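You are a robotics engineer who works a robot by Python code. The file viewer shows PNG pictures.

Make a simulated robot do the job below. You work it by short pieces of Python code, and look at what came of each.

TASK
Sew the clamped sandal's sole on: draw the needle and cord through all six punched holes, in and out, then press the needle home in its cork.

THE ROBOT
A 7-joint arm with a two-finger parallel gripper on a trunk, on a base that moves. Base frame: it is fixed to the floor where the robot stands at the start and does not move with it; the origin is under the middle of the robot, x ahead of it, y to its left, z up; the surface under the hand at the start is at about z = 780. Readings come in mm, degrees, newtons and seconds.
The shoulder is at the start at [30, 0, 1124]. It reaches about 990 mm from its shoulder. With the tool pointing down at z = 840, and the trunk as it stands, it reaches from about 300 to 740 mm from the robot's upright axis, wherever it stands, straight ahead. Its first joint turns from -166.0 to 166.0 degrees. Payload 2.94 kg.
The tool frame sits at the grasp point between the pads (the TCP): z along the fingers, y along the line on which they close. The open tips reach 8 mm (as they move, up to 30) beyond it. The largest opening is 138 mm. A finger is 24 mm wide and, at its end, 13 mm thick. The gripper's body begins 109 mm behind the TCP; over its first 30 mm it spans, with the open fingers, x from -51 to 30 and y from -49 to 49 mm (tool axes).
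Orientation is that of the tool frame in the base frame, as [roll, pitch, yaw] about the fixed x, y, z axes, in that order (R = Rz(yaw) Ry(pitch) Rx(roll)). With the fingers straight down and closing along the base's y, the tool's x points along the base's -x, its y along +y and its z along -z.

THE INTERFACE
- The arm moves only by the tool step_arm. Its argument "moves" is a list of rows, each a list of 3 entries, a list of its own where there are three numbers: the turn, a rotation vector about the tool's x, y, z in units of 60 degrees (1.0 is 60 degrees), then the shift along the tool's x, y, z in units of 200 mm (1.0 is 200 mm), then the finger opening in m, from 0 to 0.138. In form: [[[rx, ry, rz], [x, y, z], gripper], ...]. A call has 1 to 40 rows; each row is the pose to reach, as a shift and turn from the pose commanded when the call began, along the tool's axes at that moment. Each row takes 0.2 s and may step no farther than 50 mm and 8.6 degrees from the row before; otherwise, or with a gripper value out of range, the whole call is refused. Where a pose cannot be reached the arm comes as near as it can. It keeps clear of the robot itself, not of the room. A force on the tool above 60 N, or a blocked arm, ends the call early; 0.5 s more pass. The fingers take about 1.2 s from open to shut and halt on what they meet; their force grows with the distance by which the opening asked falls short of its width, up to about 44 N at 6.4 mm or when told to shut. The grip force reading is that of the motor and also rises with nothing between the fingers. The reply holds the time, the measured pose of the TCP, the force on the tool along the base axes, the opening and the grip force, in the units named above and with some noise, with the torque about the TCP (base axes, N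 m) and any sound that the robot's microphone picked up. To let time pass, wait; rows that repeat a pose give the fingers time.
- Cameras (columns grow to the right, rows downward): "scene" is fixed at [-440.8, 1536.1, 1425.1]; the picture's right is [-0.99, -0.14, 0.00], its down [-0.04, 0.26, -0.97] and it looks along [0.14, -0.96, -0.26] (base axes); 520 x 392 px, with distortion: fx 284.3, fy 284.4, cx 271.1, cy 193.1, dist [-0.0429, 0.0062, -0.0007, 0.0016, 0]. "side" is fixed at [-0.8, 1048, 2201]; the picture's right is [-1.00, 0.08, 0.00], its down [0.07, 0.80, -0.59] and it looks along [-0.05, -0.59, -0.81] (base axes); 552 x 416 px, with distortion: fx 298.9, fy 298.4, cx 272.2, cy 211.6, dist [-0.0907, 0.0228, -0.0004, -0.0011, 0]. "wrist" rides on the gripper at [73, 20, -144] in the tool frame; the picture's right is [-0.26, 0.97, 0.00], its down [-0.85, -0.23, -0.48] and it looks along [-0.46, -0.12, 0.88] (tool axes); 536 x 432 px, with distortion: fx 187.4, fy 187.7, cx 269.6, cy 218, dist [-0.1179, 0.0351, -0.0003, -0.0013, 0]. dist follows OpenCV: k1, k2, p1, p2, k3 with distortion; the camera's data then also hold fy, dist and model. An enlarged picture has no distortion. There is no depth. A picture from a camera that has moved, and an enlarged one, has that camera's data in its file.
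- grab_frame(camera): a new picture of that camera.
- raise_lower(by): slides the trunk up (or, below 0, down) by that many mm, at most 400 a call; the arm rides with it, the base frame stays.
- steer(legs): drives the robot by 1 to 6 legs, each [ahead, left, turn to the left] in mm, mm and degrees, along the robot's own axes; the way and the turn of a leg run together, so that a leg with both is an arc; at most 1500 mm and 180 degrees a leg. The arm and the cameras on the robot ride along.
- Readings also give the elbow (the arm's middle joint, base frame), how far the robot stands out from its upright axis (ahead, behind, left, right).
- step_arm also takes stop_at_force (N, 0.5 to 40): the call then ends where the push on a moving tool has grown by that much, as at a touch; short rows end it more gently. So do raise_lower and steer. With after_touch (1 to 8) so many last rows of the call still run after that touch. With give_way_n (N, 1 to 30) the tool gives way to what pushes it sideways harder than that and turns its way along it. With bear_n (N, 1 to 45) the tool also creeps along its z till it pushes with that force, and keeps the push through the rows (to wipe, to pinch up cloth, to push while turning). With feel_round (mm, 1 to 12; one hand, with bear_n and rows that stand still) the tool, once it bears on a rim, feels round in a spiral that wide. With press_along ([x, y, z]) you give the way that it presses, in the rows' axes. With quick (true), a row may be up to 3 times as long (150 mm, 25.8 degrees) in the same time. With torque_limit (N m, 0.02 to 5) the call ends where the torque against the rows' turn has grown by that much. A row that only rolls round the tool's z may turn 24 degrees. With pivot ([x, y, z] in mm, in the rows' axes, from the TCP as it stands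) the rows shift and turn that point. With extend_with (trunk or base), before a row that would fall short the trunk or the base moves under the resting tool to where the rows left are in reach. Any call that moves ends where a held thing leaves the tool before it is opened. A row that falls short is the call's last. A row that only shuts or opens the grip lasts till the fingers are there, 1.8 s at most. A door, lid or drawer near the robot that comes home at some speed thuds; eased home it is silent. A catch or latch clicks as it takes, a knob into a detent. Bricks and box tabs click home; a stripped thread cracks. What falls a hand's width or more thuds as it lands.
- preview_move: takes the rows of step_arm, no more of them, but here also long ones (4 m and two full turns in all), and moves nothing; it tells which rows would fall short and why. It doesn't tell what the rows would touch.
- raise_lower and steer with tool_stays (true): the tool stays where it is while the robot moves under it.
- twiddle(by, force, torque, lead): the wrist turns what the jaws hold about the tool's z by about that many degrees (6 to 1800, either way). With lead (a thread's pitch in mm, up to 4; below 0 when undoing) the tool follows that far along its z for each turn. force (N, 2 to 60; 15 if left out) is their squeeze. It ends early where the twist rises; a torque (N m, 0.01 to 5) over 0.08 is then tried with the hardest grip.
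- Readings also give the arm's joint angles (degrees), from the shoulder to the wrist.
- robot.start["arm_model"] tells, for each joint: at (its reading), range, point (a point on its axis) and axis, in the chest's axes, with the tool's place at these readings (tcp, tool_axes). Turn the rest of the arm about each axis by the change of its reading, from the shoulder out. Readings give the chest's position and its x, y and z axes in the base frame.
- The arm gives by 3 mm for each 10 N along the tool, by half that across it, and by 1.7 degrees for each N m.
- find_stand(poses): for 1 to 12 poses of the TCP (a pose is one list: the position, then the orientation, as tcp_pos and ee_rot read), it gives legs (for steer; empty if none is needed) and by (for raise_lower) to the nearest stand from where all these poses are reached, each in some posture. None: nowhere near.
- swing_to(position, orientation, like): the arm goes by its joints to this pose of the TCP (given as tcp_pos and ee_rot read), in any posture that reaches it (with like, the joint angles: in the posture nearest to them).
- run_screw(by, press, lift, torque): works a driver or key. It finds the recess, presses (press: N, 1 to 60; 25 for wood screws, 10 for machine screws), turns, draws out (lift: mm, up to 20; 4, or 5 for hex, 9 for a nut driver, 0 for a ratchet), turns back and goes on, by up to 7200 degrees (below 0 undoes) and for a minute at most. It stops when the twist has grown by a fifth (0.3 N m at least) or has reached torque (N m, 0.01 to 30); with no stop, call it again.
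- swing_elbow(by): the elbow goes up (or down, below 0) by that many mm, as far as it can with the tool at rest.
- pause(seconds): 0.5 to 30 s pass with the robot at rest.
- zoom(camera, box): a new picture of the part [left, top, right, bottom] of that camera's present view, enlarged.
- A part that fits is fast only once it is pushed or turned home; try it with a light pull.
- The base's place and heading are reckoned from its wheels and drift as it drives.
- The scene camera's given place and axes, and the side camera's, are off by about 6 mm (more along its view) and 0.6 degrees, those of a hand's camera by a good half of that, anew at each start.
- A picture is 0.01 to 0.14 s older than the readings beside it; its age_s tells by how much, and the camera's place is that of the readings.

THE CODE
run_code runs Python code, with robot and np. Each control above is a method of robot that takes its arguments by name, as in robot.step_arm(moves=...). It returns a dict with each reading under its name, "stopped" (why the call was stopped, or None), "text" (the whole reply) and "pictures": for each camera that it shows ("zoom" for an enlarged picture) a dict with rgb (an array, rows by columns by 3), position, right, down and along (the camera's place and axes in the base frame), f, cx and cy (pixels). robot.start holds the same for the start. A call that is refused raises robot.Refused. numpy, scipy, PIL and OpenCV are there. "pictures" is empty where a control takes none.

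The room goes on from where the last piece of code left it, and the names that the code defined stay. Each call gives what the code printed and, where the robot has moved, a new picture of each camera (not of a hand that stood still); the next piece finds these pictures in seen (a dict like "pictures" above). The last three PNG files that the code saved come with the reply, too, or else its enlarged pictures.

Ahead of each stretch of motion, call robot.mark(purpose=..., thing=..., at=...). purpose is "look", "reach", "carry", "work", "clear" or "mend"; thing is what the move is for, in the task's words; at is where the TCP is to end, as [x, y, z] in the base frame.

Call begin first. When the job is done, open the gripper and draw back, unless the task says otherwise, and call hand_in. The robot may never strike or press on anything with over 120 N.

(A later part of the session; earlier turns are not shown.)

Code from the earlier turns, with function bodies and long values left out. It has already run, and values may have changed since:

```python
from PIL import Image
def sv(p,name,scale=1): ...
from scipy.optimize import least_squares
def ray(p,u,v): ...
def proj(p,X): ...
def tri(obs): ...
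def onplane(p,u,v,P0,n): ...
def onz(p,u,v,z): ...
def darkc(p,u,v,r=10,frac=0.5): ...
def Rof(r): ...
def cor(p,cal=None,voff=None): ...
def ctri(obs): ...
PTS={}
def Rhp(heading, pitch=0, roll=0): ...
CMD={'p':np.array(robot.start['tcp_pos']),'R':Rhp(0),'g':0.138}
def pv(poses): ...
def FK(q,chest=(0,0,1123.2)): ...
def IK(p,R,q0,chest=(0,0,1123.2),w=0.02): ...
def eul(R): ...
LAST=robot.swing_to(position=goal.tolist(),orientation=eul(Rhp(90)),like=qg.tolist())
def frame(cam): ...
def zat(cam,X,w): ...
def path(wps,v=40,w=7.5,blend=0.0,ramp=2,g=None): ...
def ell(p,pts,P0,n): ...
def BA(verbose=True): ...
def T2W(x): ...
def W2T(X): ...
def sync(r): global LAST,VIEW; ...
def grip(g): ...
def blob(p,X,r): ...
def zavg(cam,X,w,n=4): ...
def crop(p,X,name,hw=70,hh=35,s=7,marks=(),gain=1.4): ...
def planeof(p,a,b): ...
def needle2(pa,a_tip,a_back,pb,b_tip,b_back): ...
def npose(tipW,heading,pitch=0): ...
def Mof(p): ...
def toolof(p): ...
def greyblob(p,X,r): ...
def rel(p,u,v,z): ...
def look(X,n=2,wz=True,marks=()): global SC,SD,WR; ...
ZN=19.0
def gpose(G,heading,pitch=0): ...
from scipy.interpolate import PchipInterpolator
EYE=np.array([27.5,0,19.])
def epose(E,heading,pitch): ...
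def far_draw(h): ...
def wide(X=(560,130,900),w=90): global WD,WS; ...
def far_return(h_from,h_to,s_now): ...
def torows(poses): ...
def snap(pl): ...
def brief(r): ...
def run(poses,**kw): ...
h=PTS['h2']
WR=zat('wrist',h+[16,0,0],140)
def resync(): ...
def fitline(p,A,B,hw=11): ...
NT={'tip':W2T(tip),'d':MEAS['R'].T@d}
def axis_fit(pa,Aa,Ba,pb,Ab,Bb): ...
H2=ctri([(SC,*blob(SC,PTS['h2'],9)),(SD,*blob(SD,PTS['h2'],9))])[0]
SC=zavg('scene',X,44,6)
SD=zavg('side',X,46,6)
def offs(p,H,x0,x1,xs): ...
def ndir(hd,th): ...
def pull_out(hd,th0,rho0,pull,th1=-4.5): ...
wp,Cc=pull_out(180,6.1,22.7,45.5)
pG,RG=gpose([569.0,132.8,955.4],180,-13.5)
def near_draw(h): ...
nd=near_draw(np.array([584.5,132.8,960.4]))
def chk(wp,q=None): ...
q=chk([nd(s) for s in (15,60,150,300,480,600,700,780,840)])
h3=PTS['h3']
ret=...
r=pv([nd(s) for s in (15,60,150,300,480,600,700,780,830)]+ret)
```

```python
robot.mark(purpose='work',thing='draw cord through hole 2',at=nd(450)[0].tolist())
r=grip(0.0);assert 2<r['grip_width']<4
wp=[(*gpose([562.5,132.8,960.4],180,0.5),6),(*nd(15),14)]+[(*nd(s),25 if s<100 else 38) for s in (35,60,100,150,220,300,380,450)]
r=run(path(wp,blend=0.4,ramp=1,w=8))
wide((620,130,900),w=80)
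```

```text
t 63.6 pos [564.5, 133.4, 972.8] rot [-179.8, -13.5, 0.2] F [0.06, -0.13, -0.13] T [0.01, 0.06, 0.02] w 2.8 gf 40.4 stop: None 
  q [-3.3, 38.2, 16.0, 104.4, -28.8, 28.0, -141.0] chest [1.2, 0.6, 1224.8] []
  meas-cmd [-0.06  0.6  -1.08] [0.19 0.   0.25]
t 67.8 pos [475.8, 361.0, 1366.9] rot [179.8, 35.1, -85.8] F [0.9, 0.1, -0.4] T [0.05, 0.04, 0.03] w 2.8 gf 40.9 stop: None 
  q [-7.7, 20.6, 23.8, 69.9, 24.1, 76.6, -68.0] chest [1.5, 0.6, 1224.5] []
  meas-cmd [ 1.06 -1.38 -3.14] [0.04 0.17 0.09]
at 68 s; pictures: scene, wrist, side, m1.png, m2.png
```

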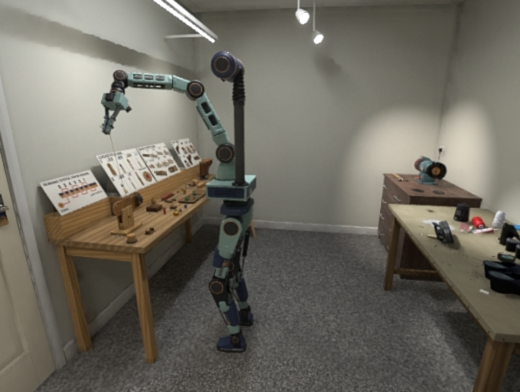

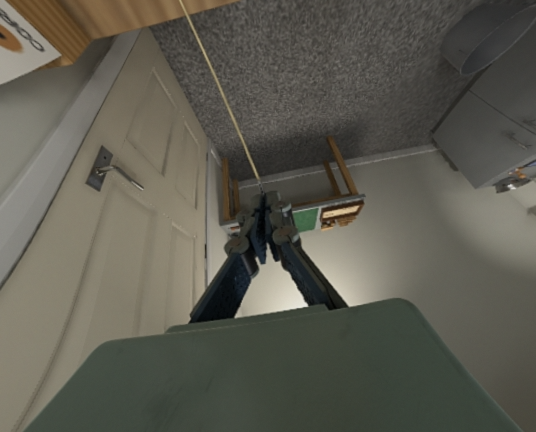

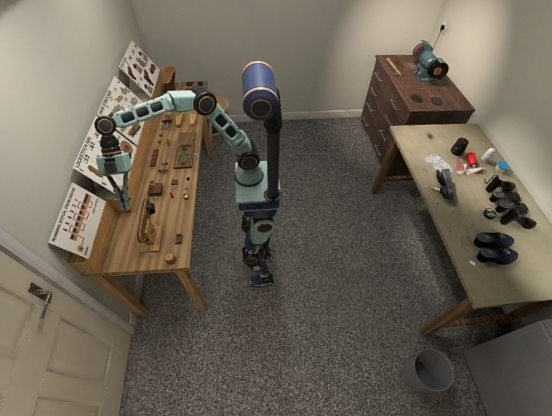

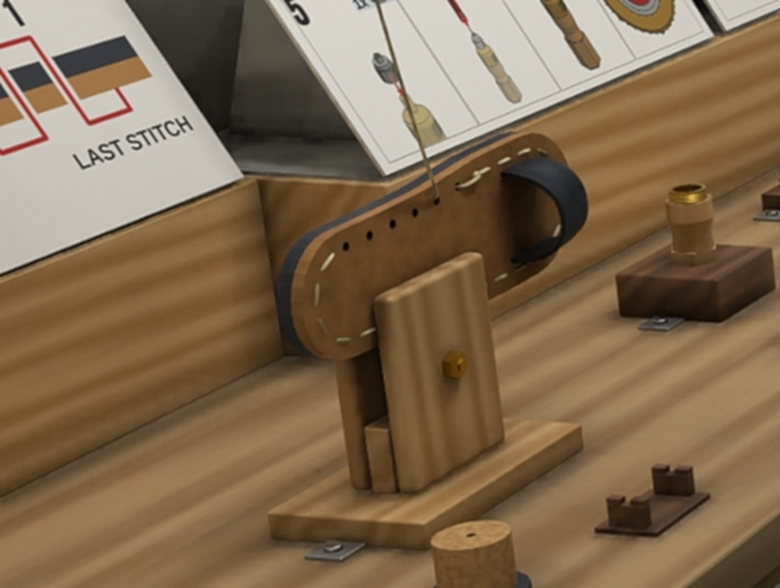

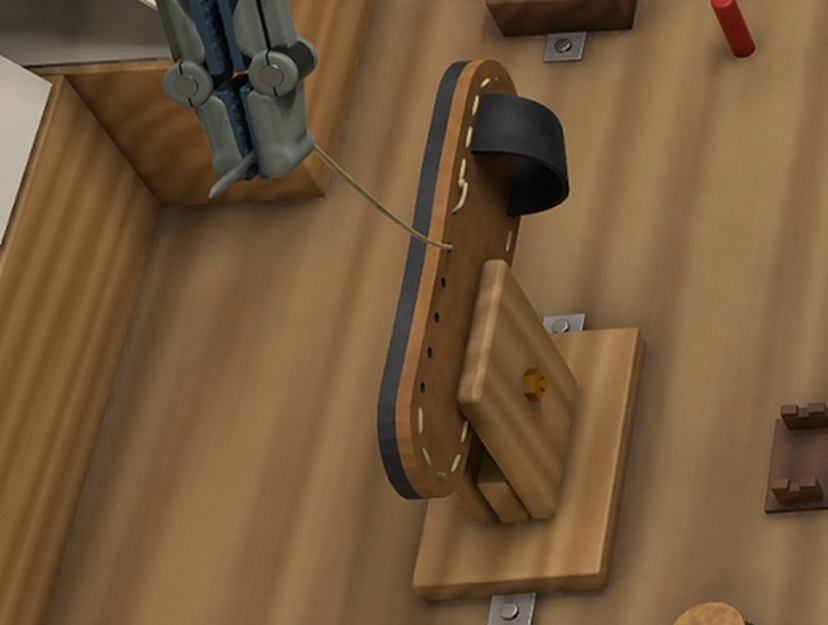

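```python
robot.mark(purpose='work',thing='draw stitch 2 tight',at=nd(815)[0].tolist())
r=run(path([nd(s) for s in (520,600,680,730,770)],v=36,ramp=1))
assert np.linalg.norm(r['ft_force'])<3
r=run(path([nd(s) for s in (800,835)],v=4.5,ramp=0),stop_at_force=3.5)
print('s',np.linalg.norm(T2W(EYE)-h))
wide(h,w=46);WR=zat('wrist',T2W([20,0,19]),90);sv(WR,'m3.png')
```

```text
t 70.3 pos [460.3, 529.2, 1636.8] rot [-179.2, 72.5, -116.6] F [0.0, -0.2, -0.4] T [0.03, 0.01, -0.02] w 2.8 gf 40.7 stop: None 
  q [-27.8, 13.6, 22.9, 57.4, 15.8, 40.0, -21.4] chest [1.3, 0.6, 1224.5] []
  meas-cmd [-2.53  0.01  0.15] [ 0.01 -0.27  0.26]
t 73.3 pos [457.8, 553.6, 1673.1] rot [-178.8, 78.1, -118.1] F [0.0, -3.0, -2.9] T [-0.13, -0.01, -0.01] w 2.8 gf 40.6 stop: stopped in row 12: the force on the tool changed by as much as was asked; the commanded pose now lies on the row's line, as far along as the tool got 
  q [-33.5, 16.0, 21.1, 51.8, 9.7, 36.1, -15.1] chest [1.6, 0.5, 1224.5] []
  meas-cmd [-1.69  1.   -0.78] [ 0.06 -0.31 -0.03]
s 816.045065914371
at 73 s; pictures: scene, wrist, side, m1.png, m2.png, m3.png
```

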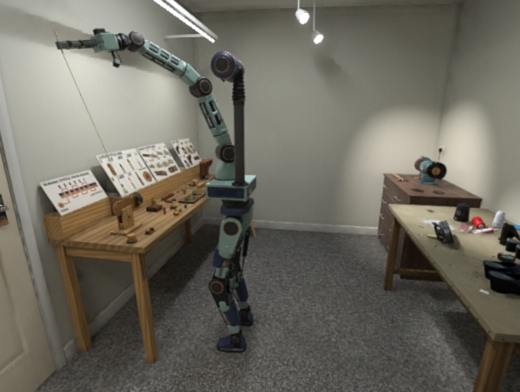

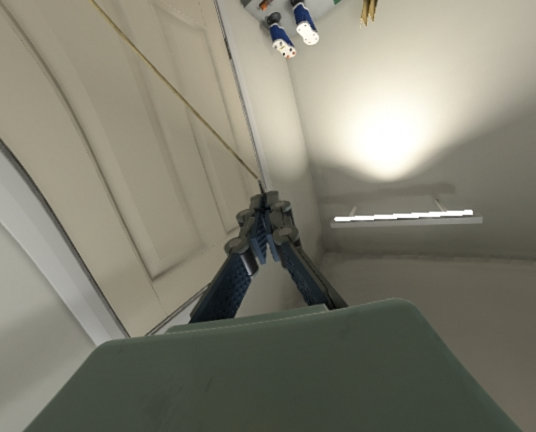

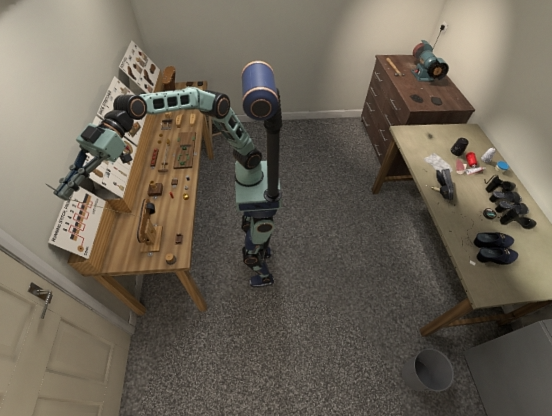

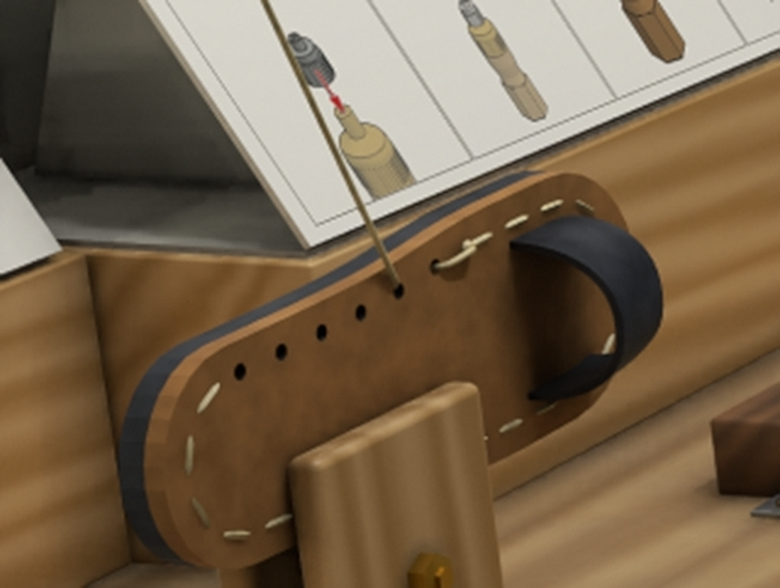

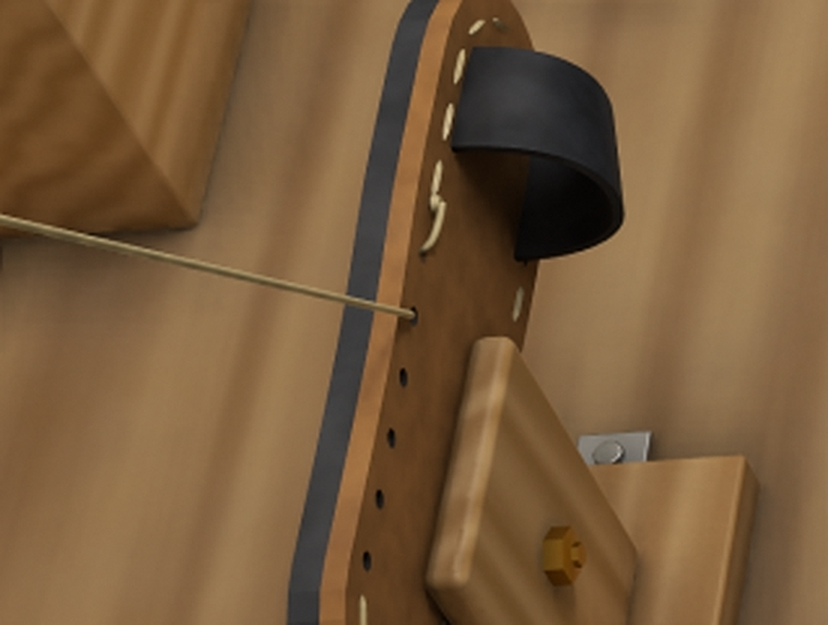

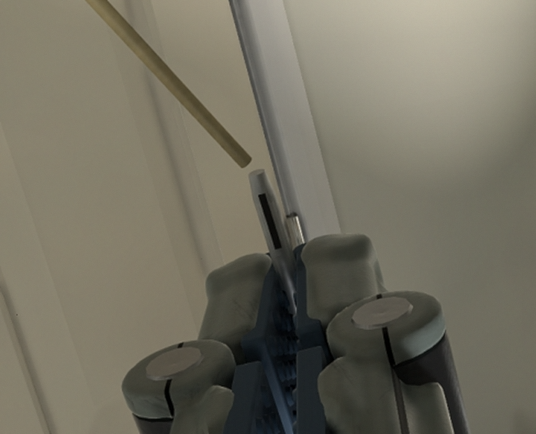

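```python
h=PTS['h3']
ret=[epose([485,340,1510],40,42),epose([497,125,1330],12,10),epose([497,92,1130],0,2),epose([493,125,1000],0,0),epose(h+[-93,-1,-1],0,0)]
rows=path(ret,v=45,w=8.2,blend=1.5,ramp=2);print(len(rows))
robot.mark(purpose='carry',thing='needle to hole 3',at=ret[-1][0].tolist())
r=run(rows)
def gauge(k,side,n=5,tipx=-53.5,zt=18,seg=(-46,-24)):
    """needle line in the fixed cameras, relative to the axis of hole k"""
    global SC,SD
    X=(T2W([-20,0,zt])+PTS[k])/2;SC=zavg('scene',X,44,n);SD=zavg('side',X,46,n)
    return X
wide((540,130,880),w=80)
```

```text
23
t 78.4 pos [520.1, 160.4, 973.9] rot [179.2, 0.4, -180.0] F [0.6, 0.7, -0.4] T [-0.03, 0.0, 0.02] w 2.8 gf 40.2 stop: None 
  q [-17.8, 38.9, 0.0, 99.0, 1.0, 41.5, 17.0] chest [1.1, 0.6, 1224.5] []
  meas-cmd [ 1.43  7.04 -2.52] [ 0.8 -0.4  0. ]
at 78 s; pictures: scene, wrist, side, m1.png, m2.png
```

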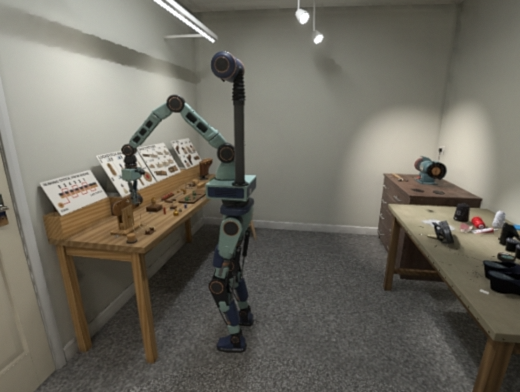

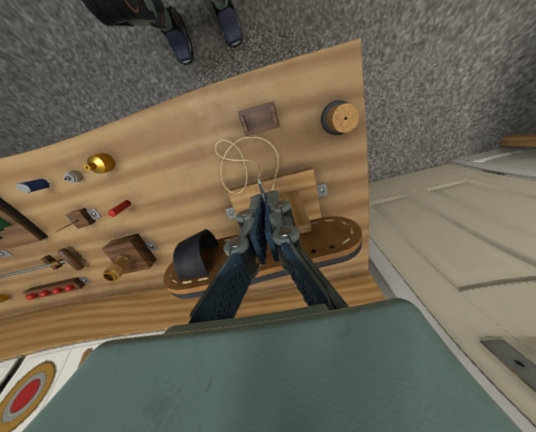

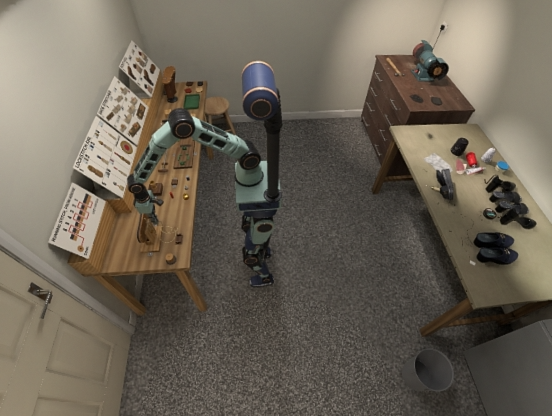

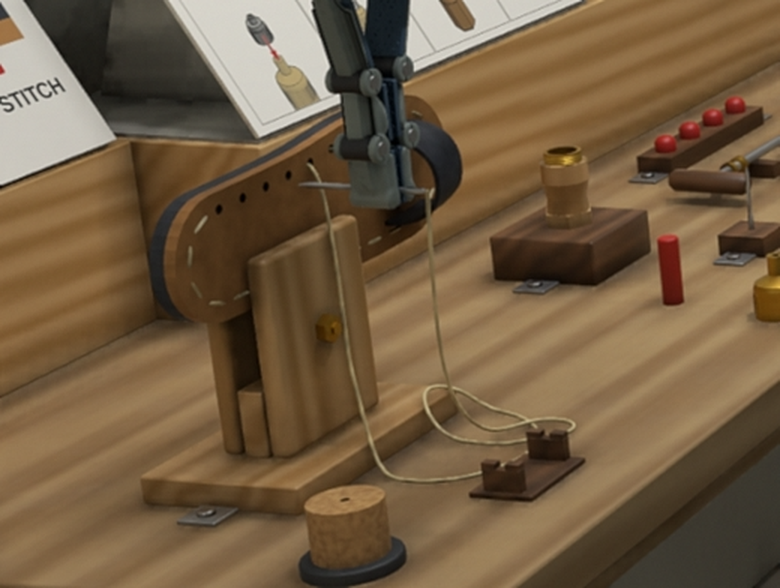

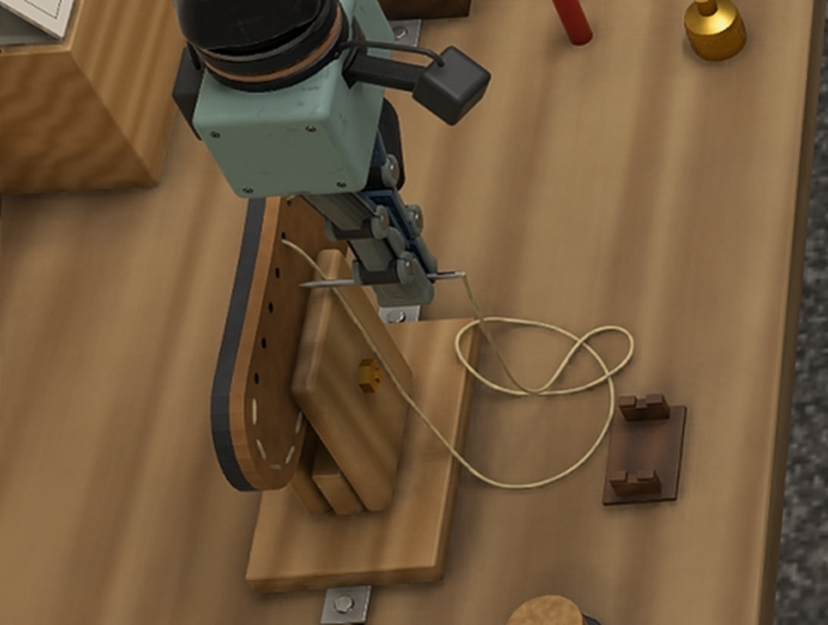

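```python
resync()
def prof(p,us,vs,hw):
    g=np.asarray(p['rgb'],float);out=[]
    for u,v in zip(us,vs):
        v0=int(round(v));s=g[v0-hw:v0+hw+1,u];c=s[:,0]-s[:,2]
        bg=np.interp(np.arange(2*hw+1),[1,2*hw-1],[c[:3].mean(),c[-3:].mean()])
        w=np.clip((1-c/np.maximum(bg,5))/max(1e-3,(1-c/np.maximum(bg,5)).max())-0.3,0,0.4)
        out.append((v0+(w*np.arange(-hw,hw+1)).sum()/(w.sum()+1e-9),w.sum()/0.4))
    return np.array(out)
def fitsegs(p,segs):
    us=[];vs=[]
    for A,B in segs:
        a=proj(cor(p),A);b=proj(cor(p),B);u=np.arange(int(min(a[0],b[0])),int(max(a[0],b[0]))+1)
        us+=list(u);vs+=list(np.interp(u,*zip(*sorted([tuple(a),tuple(b)]))))
    us=np.array(us);vs=np.array(vs)
    for hw in (12,8,8):
        o=prof(p,us,vs,hw);k=np.abs(o[:,1]-np.median(o[:,1]))<1.2
        s=least_squares(lambda c:np.polyval(c,us[k]-us.mean())-o[k,0],[0,np.median(o[:,0])],loss='cauchy',f_scale=0.3)
        co=np.array([s.x[0],s.x[1]-s.x[0]*us.mean()]);vs=np.polyval(co,us)
    print(' fit n',k.sum(),'/',len(k),'width',round(np.median(o[:,1]),1),'mad',round(np.median(np.abs(s.fun)),2));return co
def gauge(k,sa,sb,n=5,yt=0,zt=18):
    global SC,SD
    X=T2W([-25,0,zt]);SC=zavg('scene',X,44,n);SD=zavg('side',X,46,n)
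    ca=fitsegs(SC,[(T2W([a,yt,zt]),T2W([b,yt,zt])) for a,b in sa]);cb=fitsegs(SD,[(T2W([a,yt,zt]),T2W([b,yt,zt])) for a,b in sb])
    oa,na=planeof(SC,*[(u,np.polyval(ca,u)) for u in (100,400)]);ob,nb=planeof(SD,*[(u,np.polyval(cb,u)) for u in (100,400)])
    at=lambda x:np.linalg.solve(np.array([na,nb,[1,0,0]]),[na@oa,nb@ob,x])
    H=ctri([(SC,*blob(SC,PTS[k],9)),(SD,*blob(SD,PTS[k],9))])[0]
    tip=at(T2W([-53.5,0,zt])[0]);eye=at(T2W([27.8,0,zt])[0]);d=(tip-eye)/np.linalg.norm(tip-eye)
    print('hole',H,'(model',PTS[k],') tip',tip,'heading',np.degrees(np.arctan2(d[1],d[0])).round(2),'pitch',np.degrees(np.arcsin(d[2])).round(2),'tip in tool',W2T(tip),'eye',W2T(eye))
    mk=[tip-d*s for s in (0,10,20,30,71,81.3)]+[H]
    crop(SC,X,'m1.png',hw=125,hh=40,s=4,marks=mk);crop(SD,X,'m2.png',hw=140,hh=40,s=4,marks=mk)
    return tip,d,H
tip,d,H=gauge('h3',[(-48,-24)],[(-48,-22),(18,25)],yt=1)
```

```text
fit n 47 / 47 width 6.3 mad 0.07
 fit n 67 / 79 width 7.4 mad 0.06
hole [583.89 154.8  958.68] (model [584.17 154.36 958.42] ) tip [573.72 161.55 956.05] heading 0.38 pitch 0.0 tip in tool [-53.5    0.9   18.24] eye [27.8   0.37 17.67]
at 80 s; pictures: m1.png, m2.png
```

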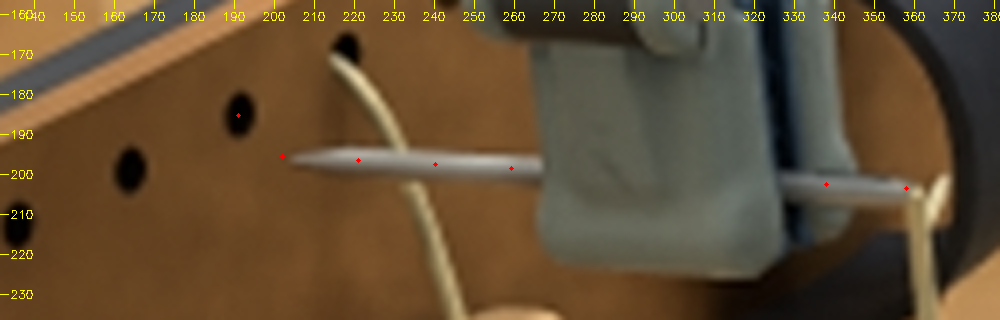

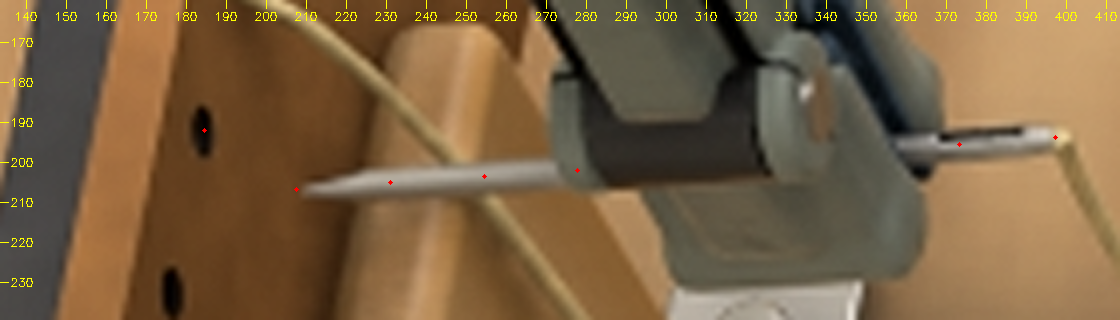

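```python
def setNT(tip,d,back=0.0):
    global NT
    NT={'tip':CMD['R'].T@(tip-d*back-CMD['p']),'d':CMD['R'].T@d}
setNT(tip,d,0.6)
pA,RA=npose(H+[-3,0,0],0)
robot.mark(purpose='carry',thing='needle to hole 3',at=pA.tolist())
r=run(path([(pA,RA)],v=5,ramp=1))
tip,d,H=gauge('h3',[(-46,-24)],[(-46,-22),(18,25)],yt=1)
```

```text
t 80.9 pos [526.5, 155.2, 975.2] rot [-179.8, 0.5, 179.6] F [0.7, 0.1, 0.0] T [0.04, 0.05, 0.0] w 2.8 gf 40.2 stop: None 
  q [-18.1, 39.5, -0.9, 97.5, 0.3, 42.6, 17.7] chest [1.3, 0.5, 1224.5] []
  meas-cmd [-1.36  0.95 -1.34] [-0.2  -0.1  -0.03]
 fit n 42 / 42 width 6.5 mad 0.08
 fit n 65 / 75 width 7.5 mad 0.09
hole [583.89 154.9  958.58] (model [584.17 154.36 958.42] ) tip [580.15 155.76 957.63] heading 0.56 pitch 1.05 tip in tool [-53.49   0.99  18.03] eye [27.8  -0.37 18.81]
at 81 s; pictures: scene, wrist, side, m1.png, m2.png
```

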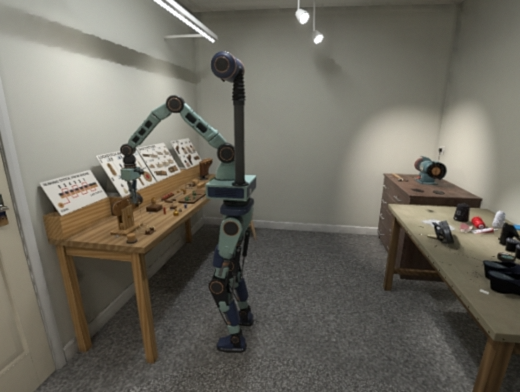

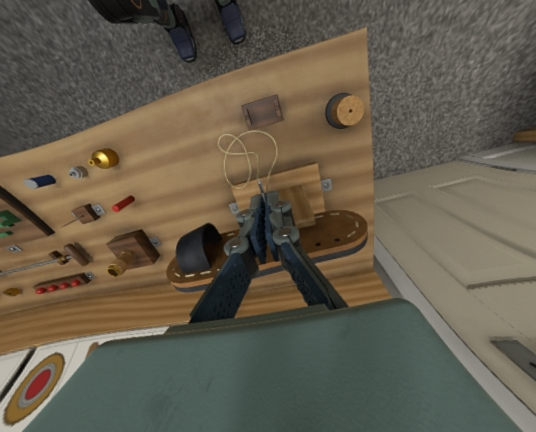

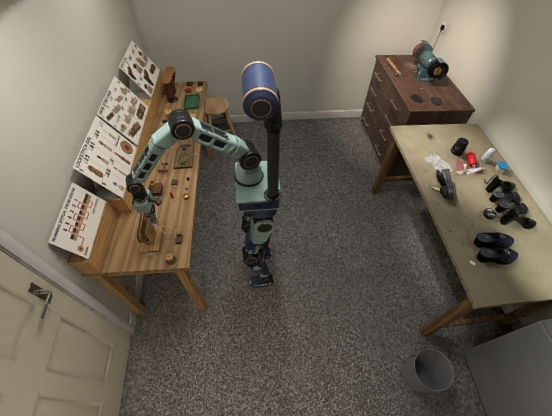

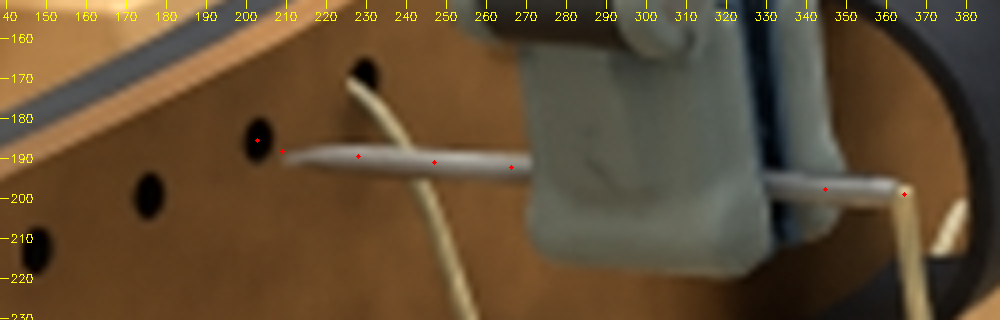

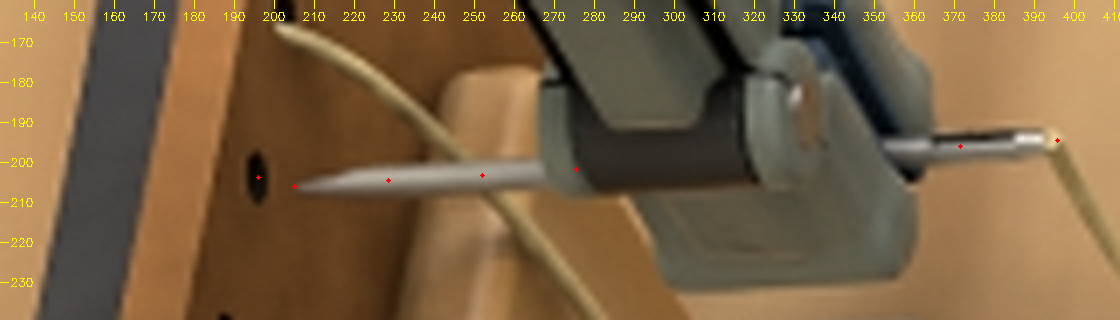

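```python
def prof(p,us,vs,hw):
    g=np.asarray(p['rgb'],float);out=[]
    for u,v in zip(us,vs):
        v0=int(round(v));s=g[v0-hw:v0+hw+1,u];c=(s[:,0]-s[:,2])/(s.sum(1)+1)
        bg=np.maximum(np.interp(np.arange(2*hw+1),[1,2*hw-1],[c[:3].mean(),c[-3:].mean()]),0.02)
        w=np.clip((1-c/bg)/max(1e-3,(1-c/bg).max())-0.3,0,0.4)
        out.append((v0+(w*np.arange(-hw,hw+1)).sum()/(w.sum()+1e-9),w.sum()/0.4))
    return np.array(out)
tip,d,H=gauge('h3',[(-47,-24)],[(-46,-22),(18,25)],yt=1,n=8)
crop(SC,H+[-12,0,0],'m1.png',hw=45,hh=15,s=11,marks=[tip-d*s for s in (0,5,10,20,30)]+[H]);crop(SD,H+[-12,0,0],'m2.png',hw=45,hh=15,s=11,marks=[tip-d*s for s in (0,5,10,20,30)]+[H])
for p in (SC,SD): print([proj(cor(p),H+e)-proj(cor(p),H) for e in np.eye(3)])
```

```text
fit n 43 / 44 width 6.3 mad 0.12
 fit n 44 / 75 width 6.9 mad 0.1
hole [583.9  154.88 958.57] (model [584.17 154.36 958.42] ) tip [580.15 155.47 957.6 ] heading -0.06 pitch 0.58 tip in tool [-53.49   0.71  18.07] eye [27.8   0.23 18.18]
[array([-1.88, -0.1 ]), array([-1.31,  0.59]), array([-0.26, -1.96])]
[array([-2.34,  0.15]), array([-0.41,  1.89]), array([-0.8 , -1.29])]
at 81 s; pictures: m1.png, m2.png
```

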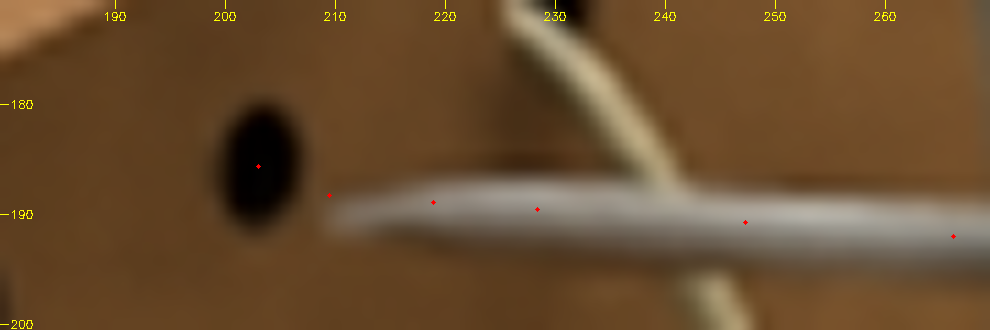

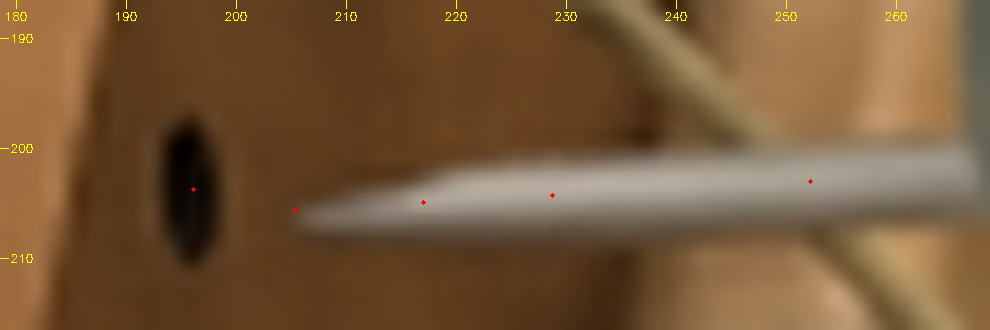

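```python
def push(k,sgn,dy,dz,travel,first=0.8,slow=6):
    p0=CMD['p']+[0,dy,dz];tgt=p0+[sgn*travel,0,-0.3]
    robot.mark(purpose='work',thing='needle through hole %d'%k,at=tgt.tolist())
    rows=[(p0+[sgn*x,0,0],CMD['R'],0.0) for x in np.linspace(first,slow,4)]
    n=int(np.ceil((travel-slow)/5))
    rows+=[(p0+[sgn*slow,0,0]+(tgt-p0-[sgn*slow,0,0])*(i+1)/n,CMD['R'],0.0) for i in range(n)]
    return run(rows,stop_at_force=8)
r=push(3,1,-0.35,1.8,42.7)
look(h+[10,0,0],n=3,marks=[H,H+[39.5,0,0]])
```

```text
t 83.7 pos [571.8, 154.7, 976.9] rot [-179.8, 0.4, 179.5] F [0.0, -0.1, -0.5] T [-0.01, 0.01, 0.01] w 2.8 gf 40.4 stop: None 
  q [-16.6, 44.6, -0.8, 87.1, 0.4, 48.0, 16.2] chest [1.4, 0.6, 1224.5] []
  meas-cmd [ 1.24  0.8  -1.14] [-0.2   0.   -0.13]
picture pose [571.91 153.03 976.49]
at 84 s; pictures: scene, wrist, side, m1.png, m2.png, m3.png
```

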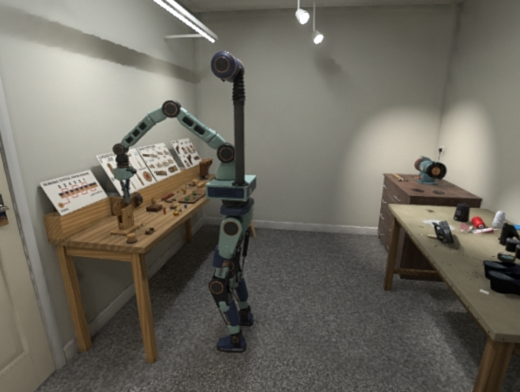

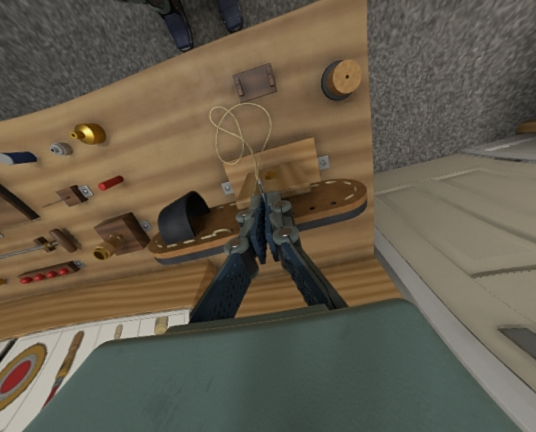

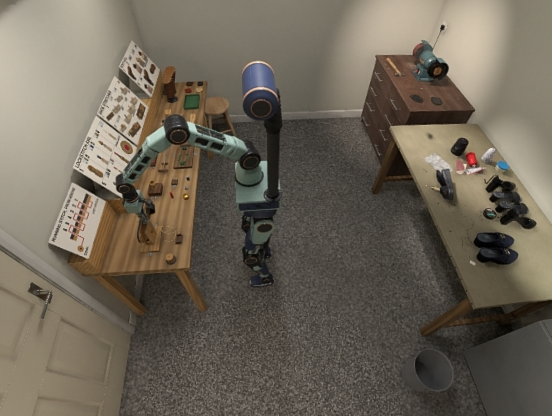

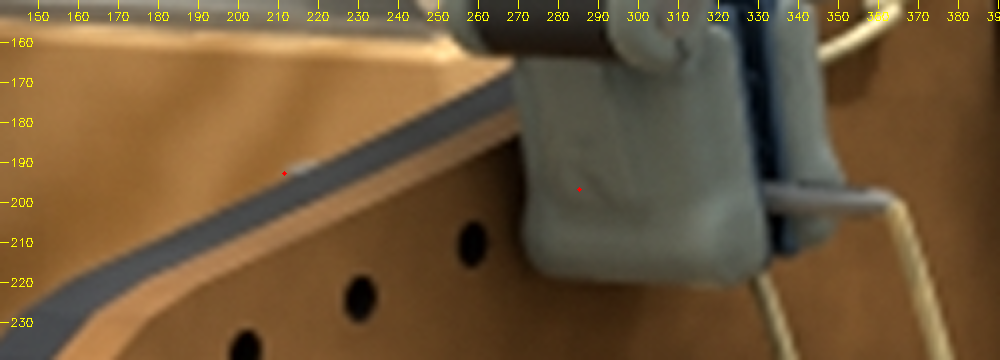

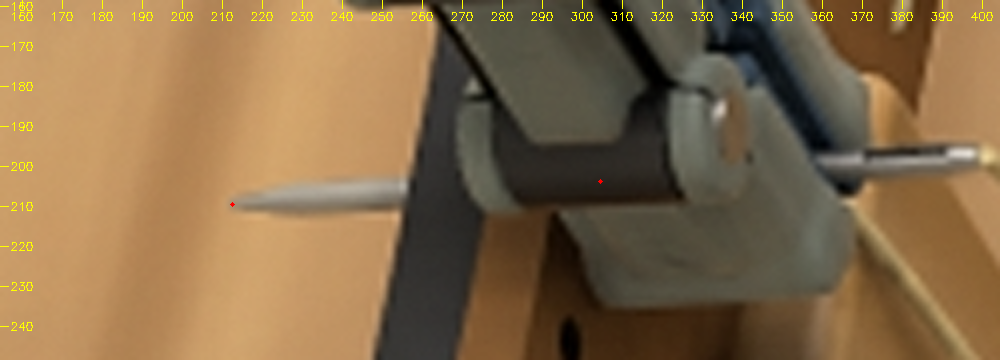

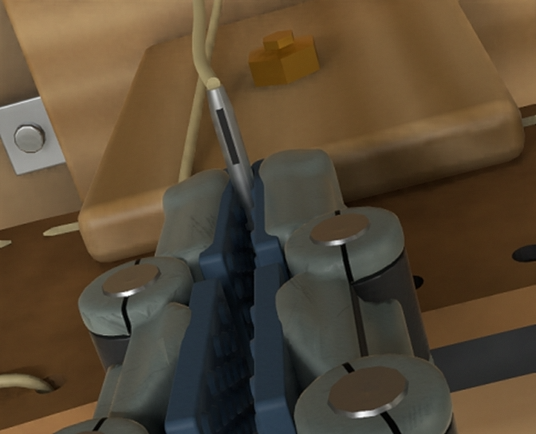

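```python
def hop(k,hd,dx=44.4,dz=3.4):
    sg=1 if hd==0 else -1;p0=CMD['p'].copy();R=Rhp(hd);end=p0+[sg*dx,0,dz]
    robot.mark(purpose='reach',thing='needle point at hole %d'%k,at=end.tolist())
    rows=[(p0,CMD['R'],0.013)]+path([(p0+[-sg*1.5,0,26],R,14),(p0+[sg*8,0,36],R,18),(p0+[sg*(dx-4),0,36],R,18),(p0+[sg*(dx+3),0,28],R,10),(p0+[sg*(dx+1),0,14],R,8),(end,R,6)],blend=0.3,ramp=1,g=0.013)
    return run(rows)
r=hop(3,0)
look(h+[10,0,0],n=3,marks=[H,H+[-41.8,0,0]])
```

```text
t 86.7 pos [615.7, 154.8, 980.2] rot [-179.7, 0.0, 180.0] F [-0.6, 0.2, -0.4] T [-0.02, 0.03, 0.02] w 13.0 gf 0.0 stop: None 
  q [-15.3, 50.6, -0.7, 74.5, 0.3, 55.0, 14.7] chest [1.2, 0.6, 1224.5] []
  meas-cmd [ 0.74  0.9  -1.24] [-0.3  0.  -0. ]
picture pose [615.19 154.91 980.71]
at 87 s; pictures: scene, wrist, side, m1.png, m2.png, m3.png
```

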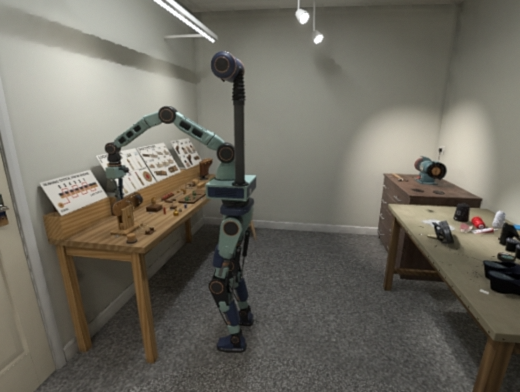

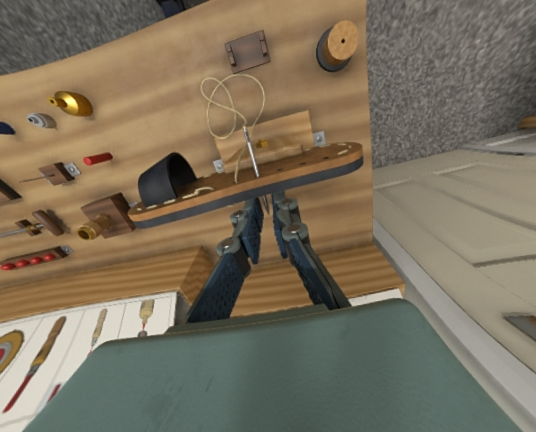

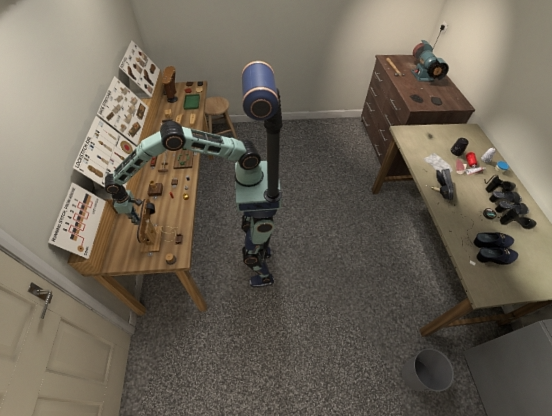

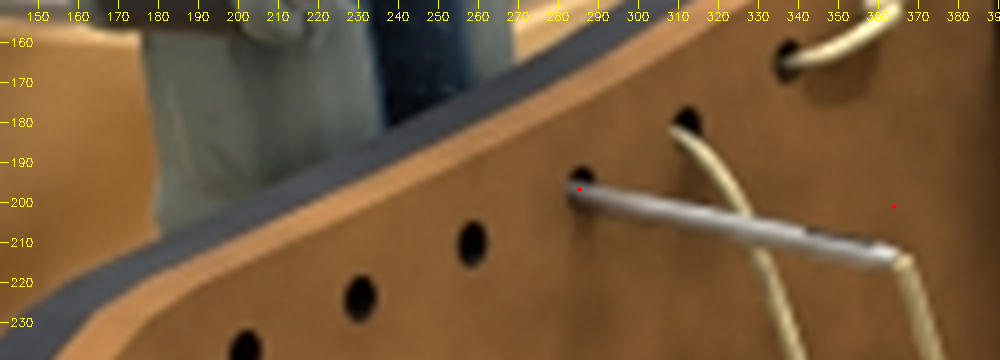

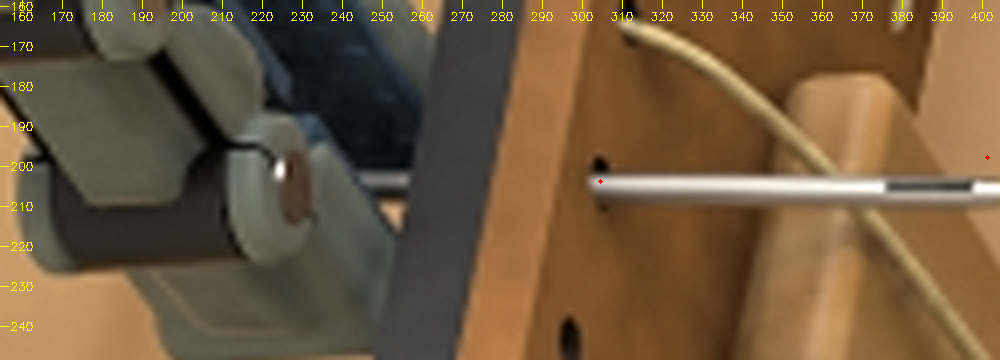

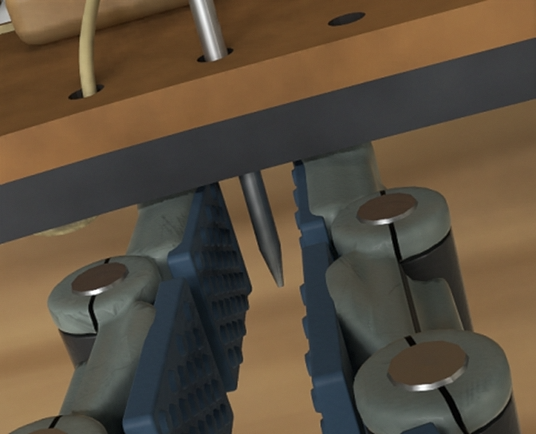

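```python
t_=rel(WR,281,287,h[2]+4.3);f_=rel(WR,240,176,h[2]+11);print('tip',t_,'face',f_)
e_=onplane(cor(SC),363,214,H,[0,1,0]);print('eye',e_-H)
prot=81.3-16.2-np.linalg.norm(e_-H);print('protrusion',prot,f_[0]-t_[0])
wp,Cc=pull_out(0,8.0,22.9,45.8);print(Cc)
robot.mark(purpose='work',thing='draw needle through hole 3',at=wp[-1][0].tolist())
r=grip(0.0);assert 2<r['grip_width']<4
r=run(path(wp,v=8,ramp=1),stop_at_force=10)
look(h+[35,0,0],n=2,marks=[H])
```

```text
tip [-8.25 -0.84 17.99] face [15.08 -0.99 11.31]
eye [-40.31   0.    -6.62]
protrusion 24.254453711374595 23.33507018585781
[592.28 153.9  959.26]
t 87.8 pos [615.6, 154.6, 979.9] rot [-179.7, 0.0, -179.9] F [-0.13, -0.06, 0.08] T [-0.03, 0.01, 0.01] w 2.7 gf 40.5 stop: None 
  q [-15.3, 50.6, -0.7, 74.5, 0.3, 55.0, 14.7] chest [1.3, 0.5, 1224.5] []
  meas-cmd [ 0.64  0.7  -1.54] [-0.3 -0.   0.1]
t 90.5 pos [666.2, 155.0, 971.6] rot [-179.5, -12.4, -179.8] F [0.1, 0.2, -0.3] T [-0.04, -0.03, 0.02] w 2.7 gf 40.3 stop: None 
  q [-12.6, 80.7, 0.6, 16.6, 1.7, 94.9, 12.6] chest [1.4, 0.8, 1224.5] []
  meas-cmd [ 1.32  1.1  -0.82] [-0.49 -0.1   0.31]
picture pose [666.55 153.39 973.18]
at 91 s; pictures: scene, wrist, side, m1.png, m2.png, m3.png
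```

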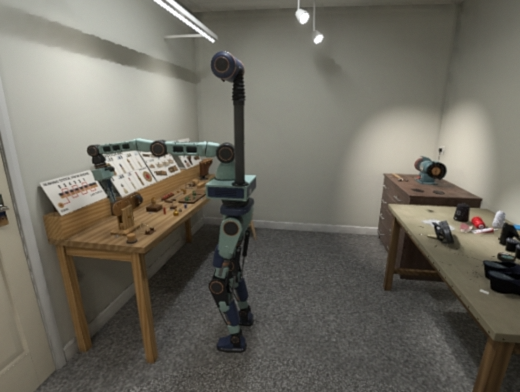

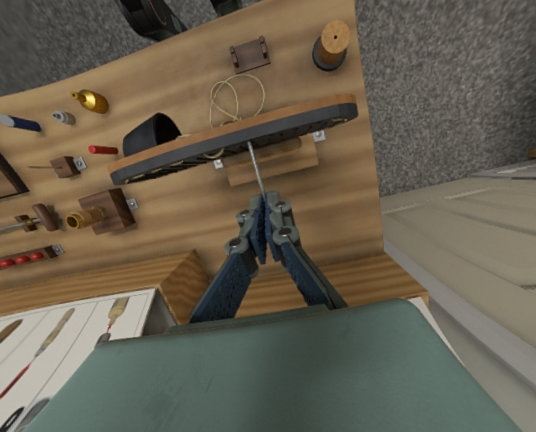

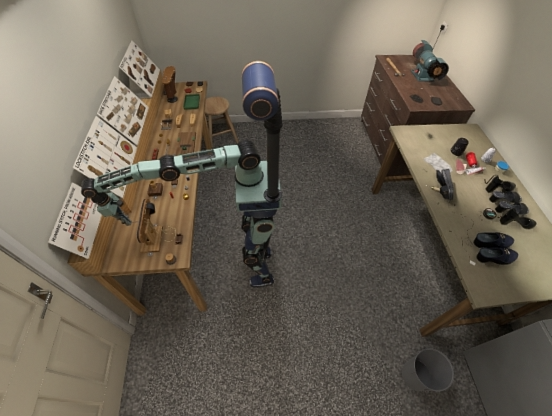

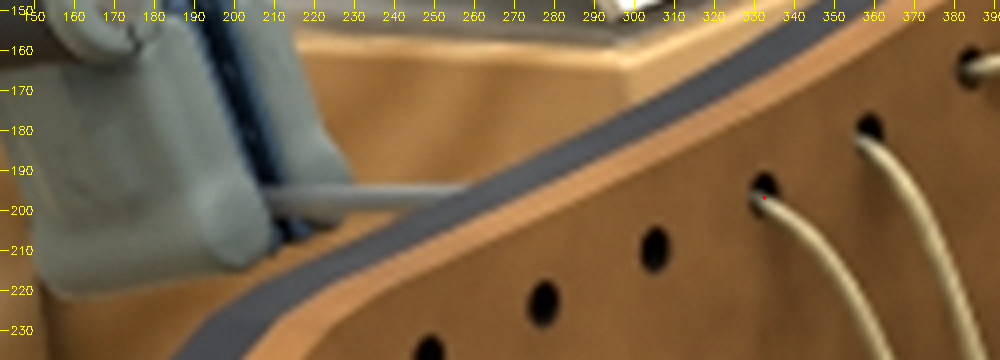

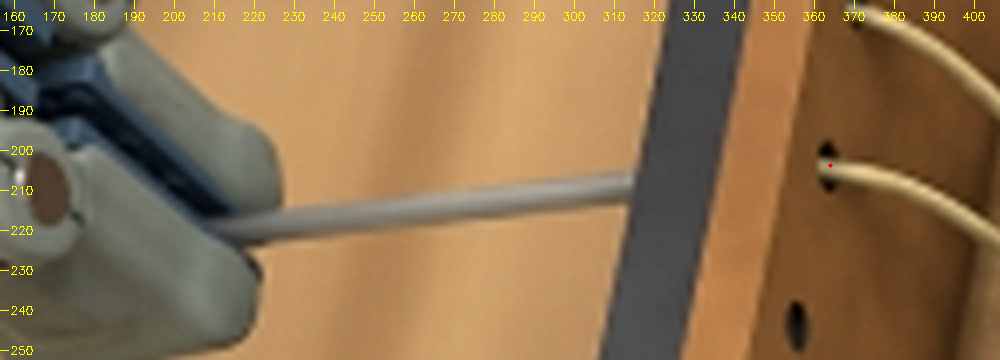

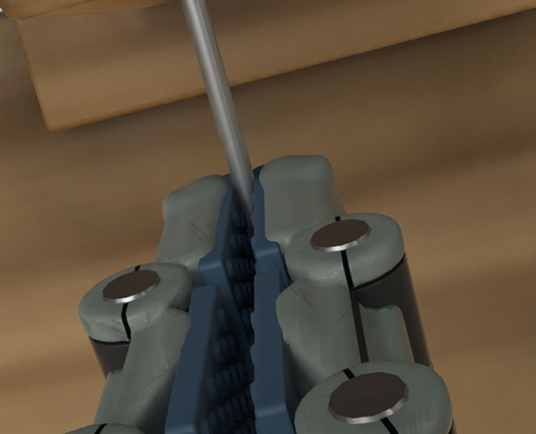

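```python
g1=zat('wrist',PTS['h2']+[18,5,0],80);im=np.clip((np.asarray(g1['rgb'],float)/255)**0.7*255,0,255).astype(np.uint8);Image.fromarray(im).resize((1072,868),Image.LANCZOS).save('m3.png')
```

```text
at 91 s; pictures: m3.png
```

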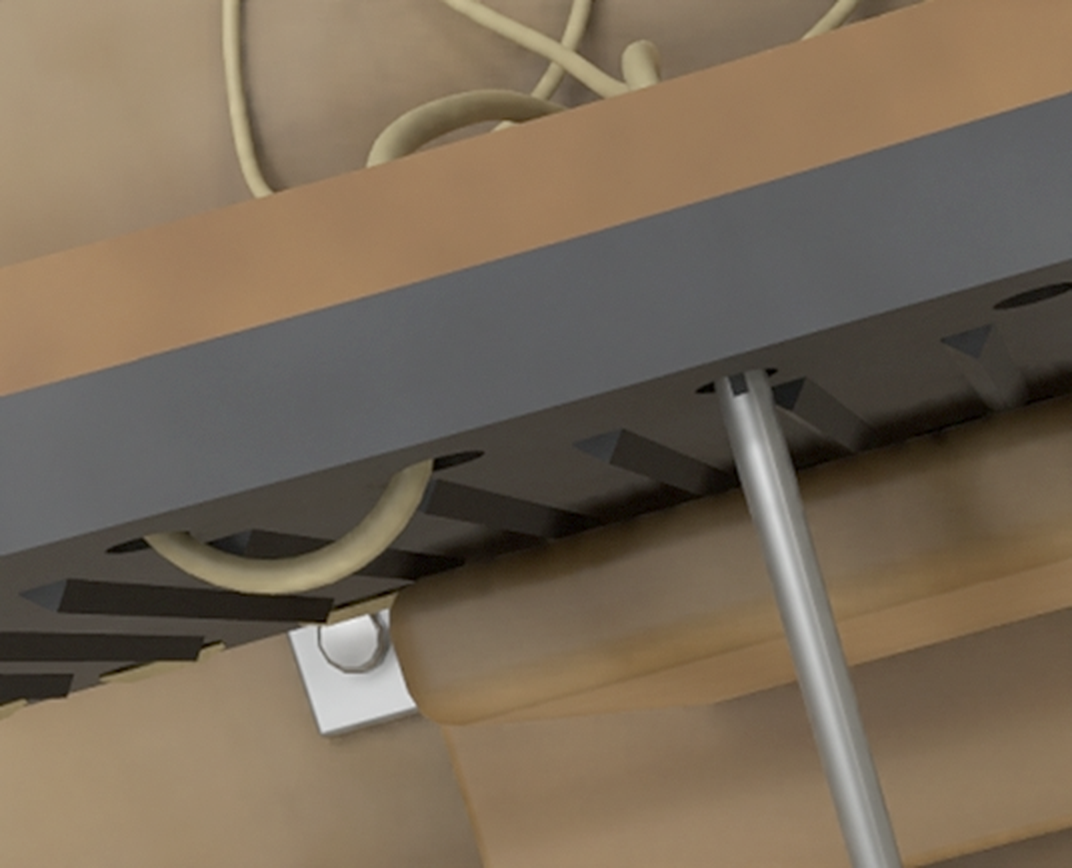

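```python
pG,RG=gpose([616.0,153.9,Cc[2]-5.6],0,-15)
robot.mark(purpose='reach',thing='needle near its eye',at=pG.tolist())
r=run([(CMD['p'],CMD['R'],0.013)]+path([(pG,RG)],v=9,w=4,ramp=1,g=0.013))
look(h+[45,0,0],n=3,marks=[H])
```

```text
t 92.7 pos [621.3, 154.1, 971.8] rot [-179.7, -15.0, 180.0] F [-0.4, 0.3, -1.6] T [-0.02, -0.01, -0.02] w 12.7 gf 0.0 stop: None 
  q [-12.9, 66.5, 1.0, 45.9, 2.1, 82.3, 12.8] chest [1.1, 0.6, 1224.5] []
  meas-cmd [ 0.38  0.2  -0.21] [-0.29 -0.    0.08]
picture pose [622.2  153.62 971.55]
at 93 s; pictures: scene, wrist, side, m1.png, m2.png, m3.png
```

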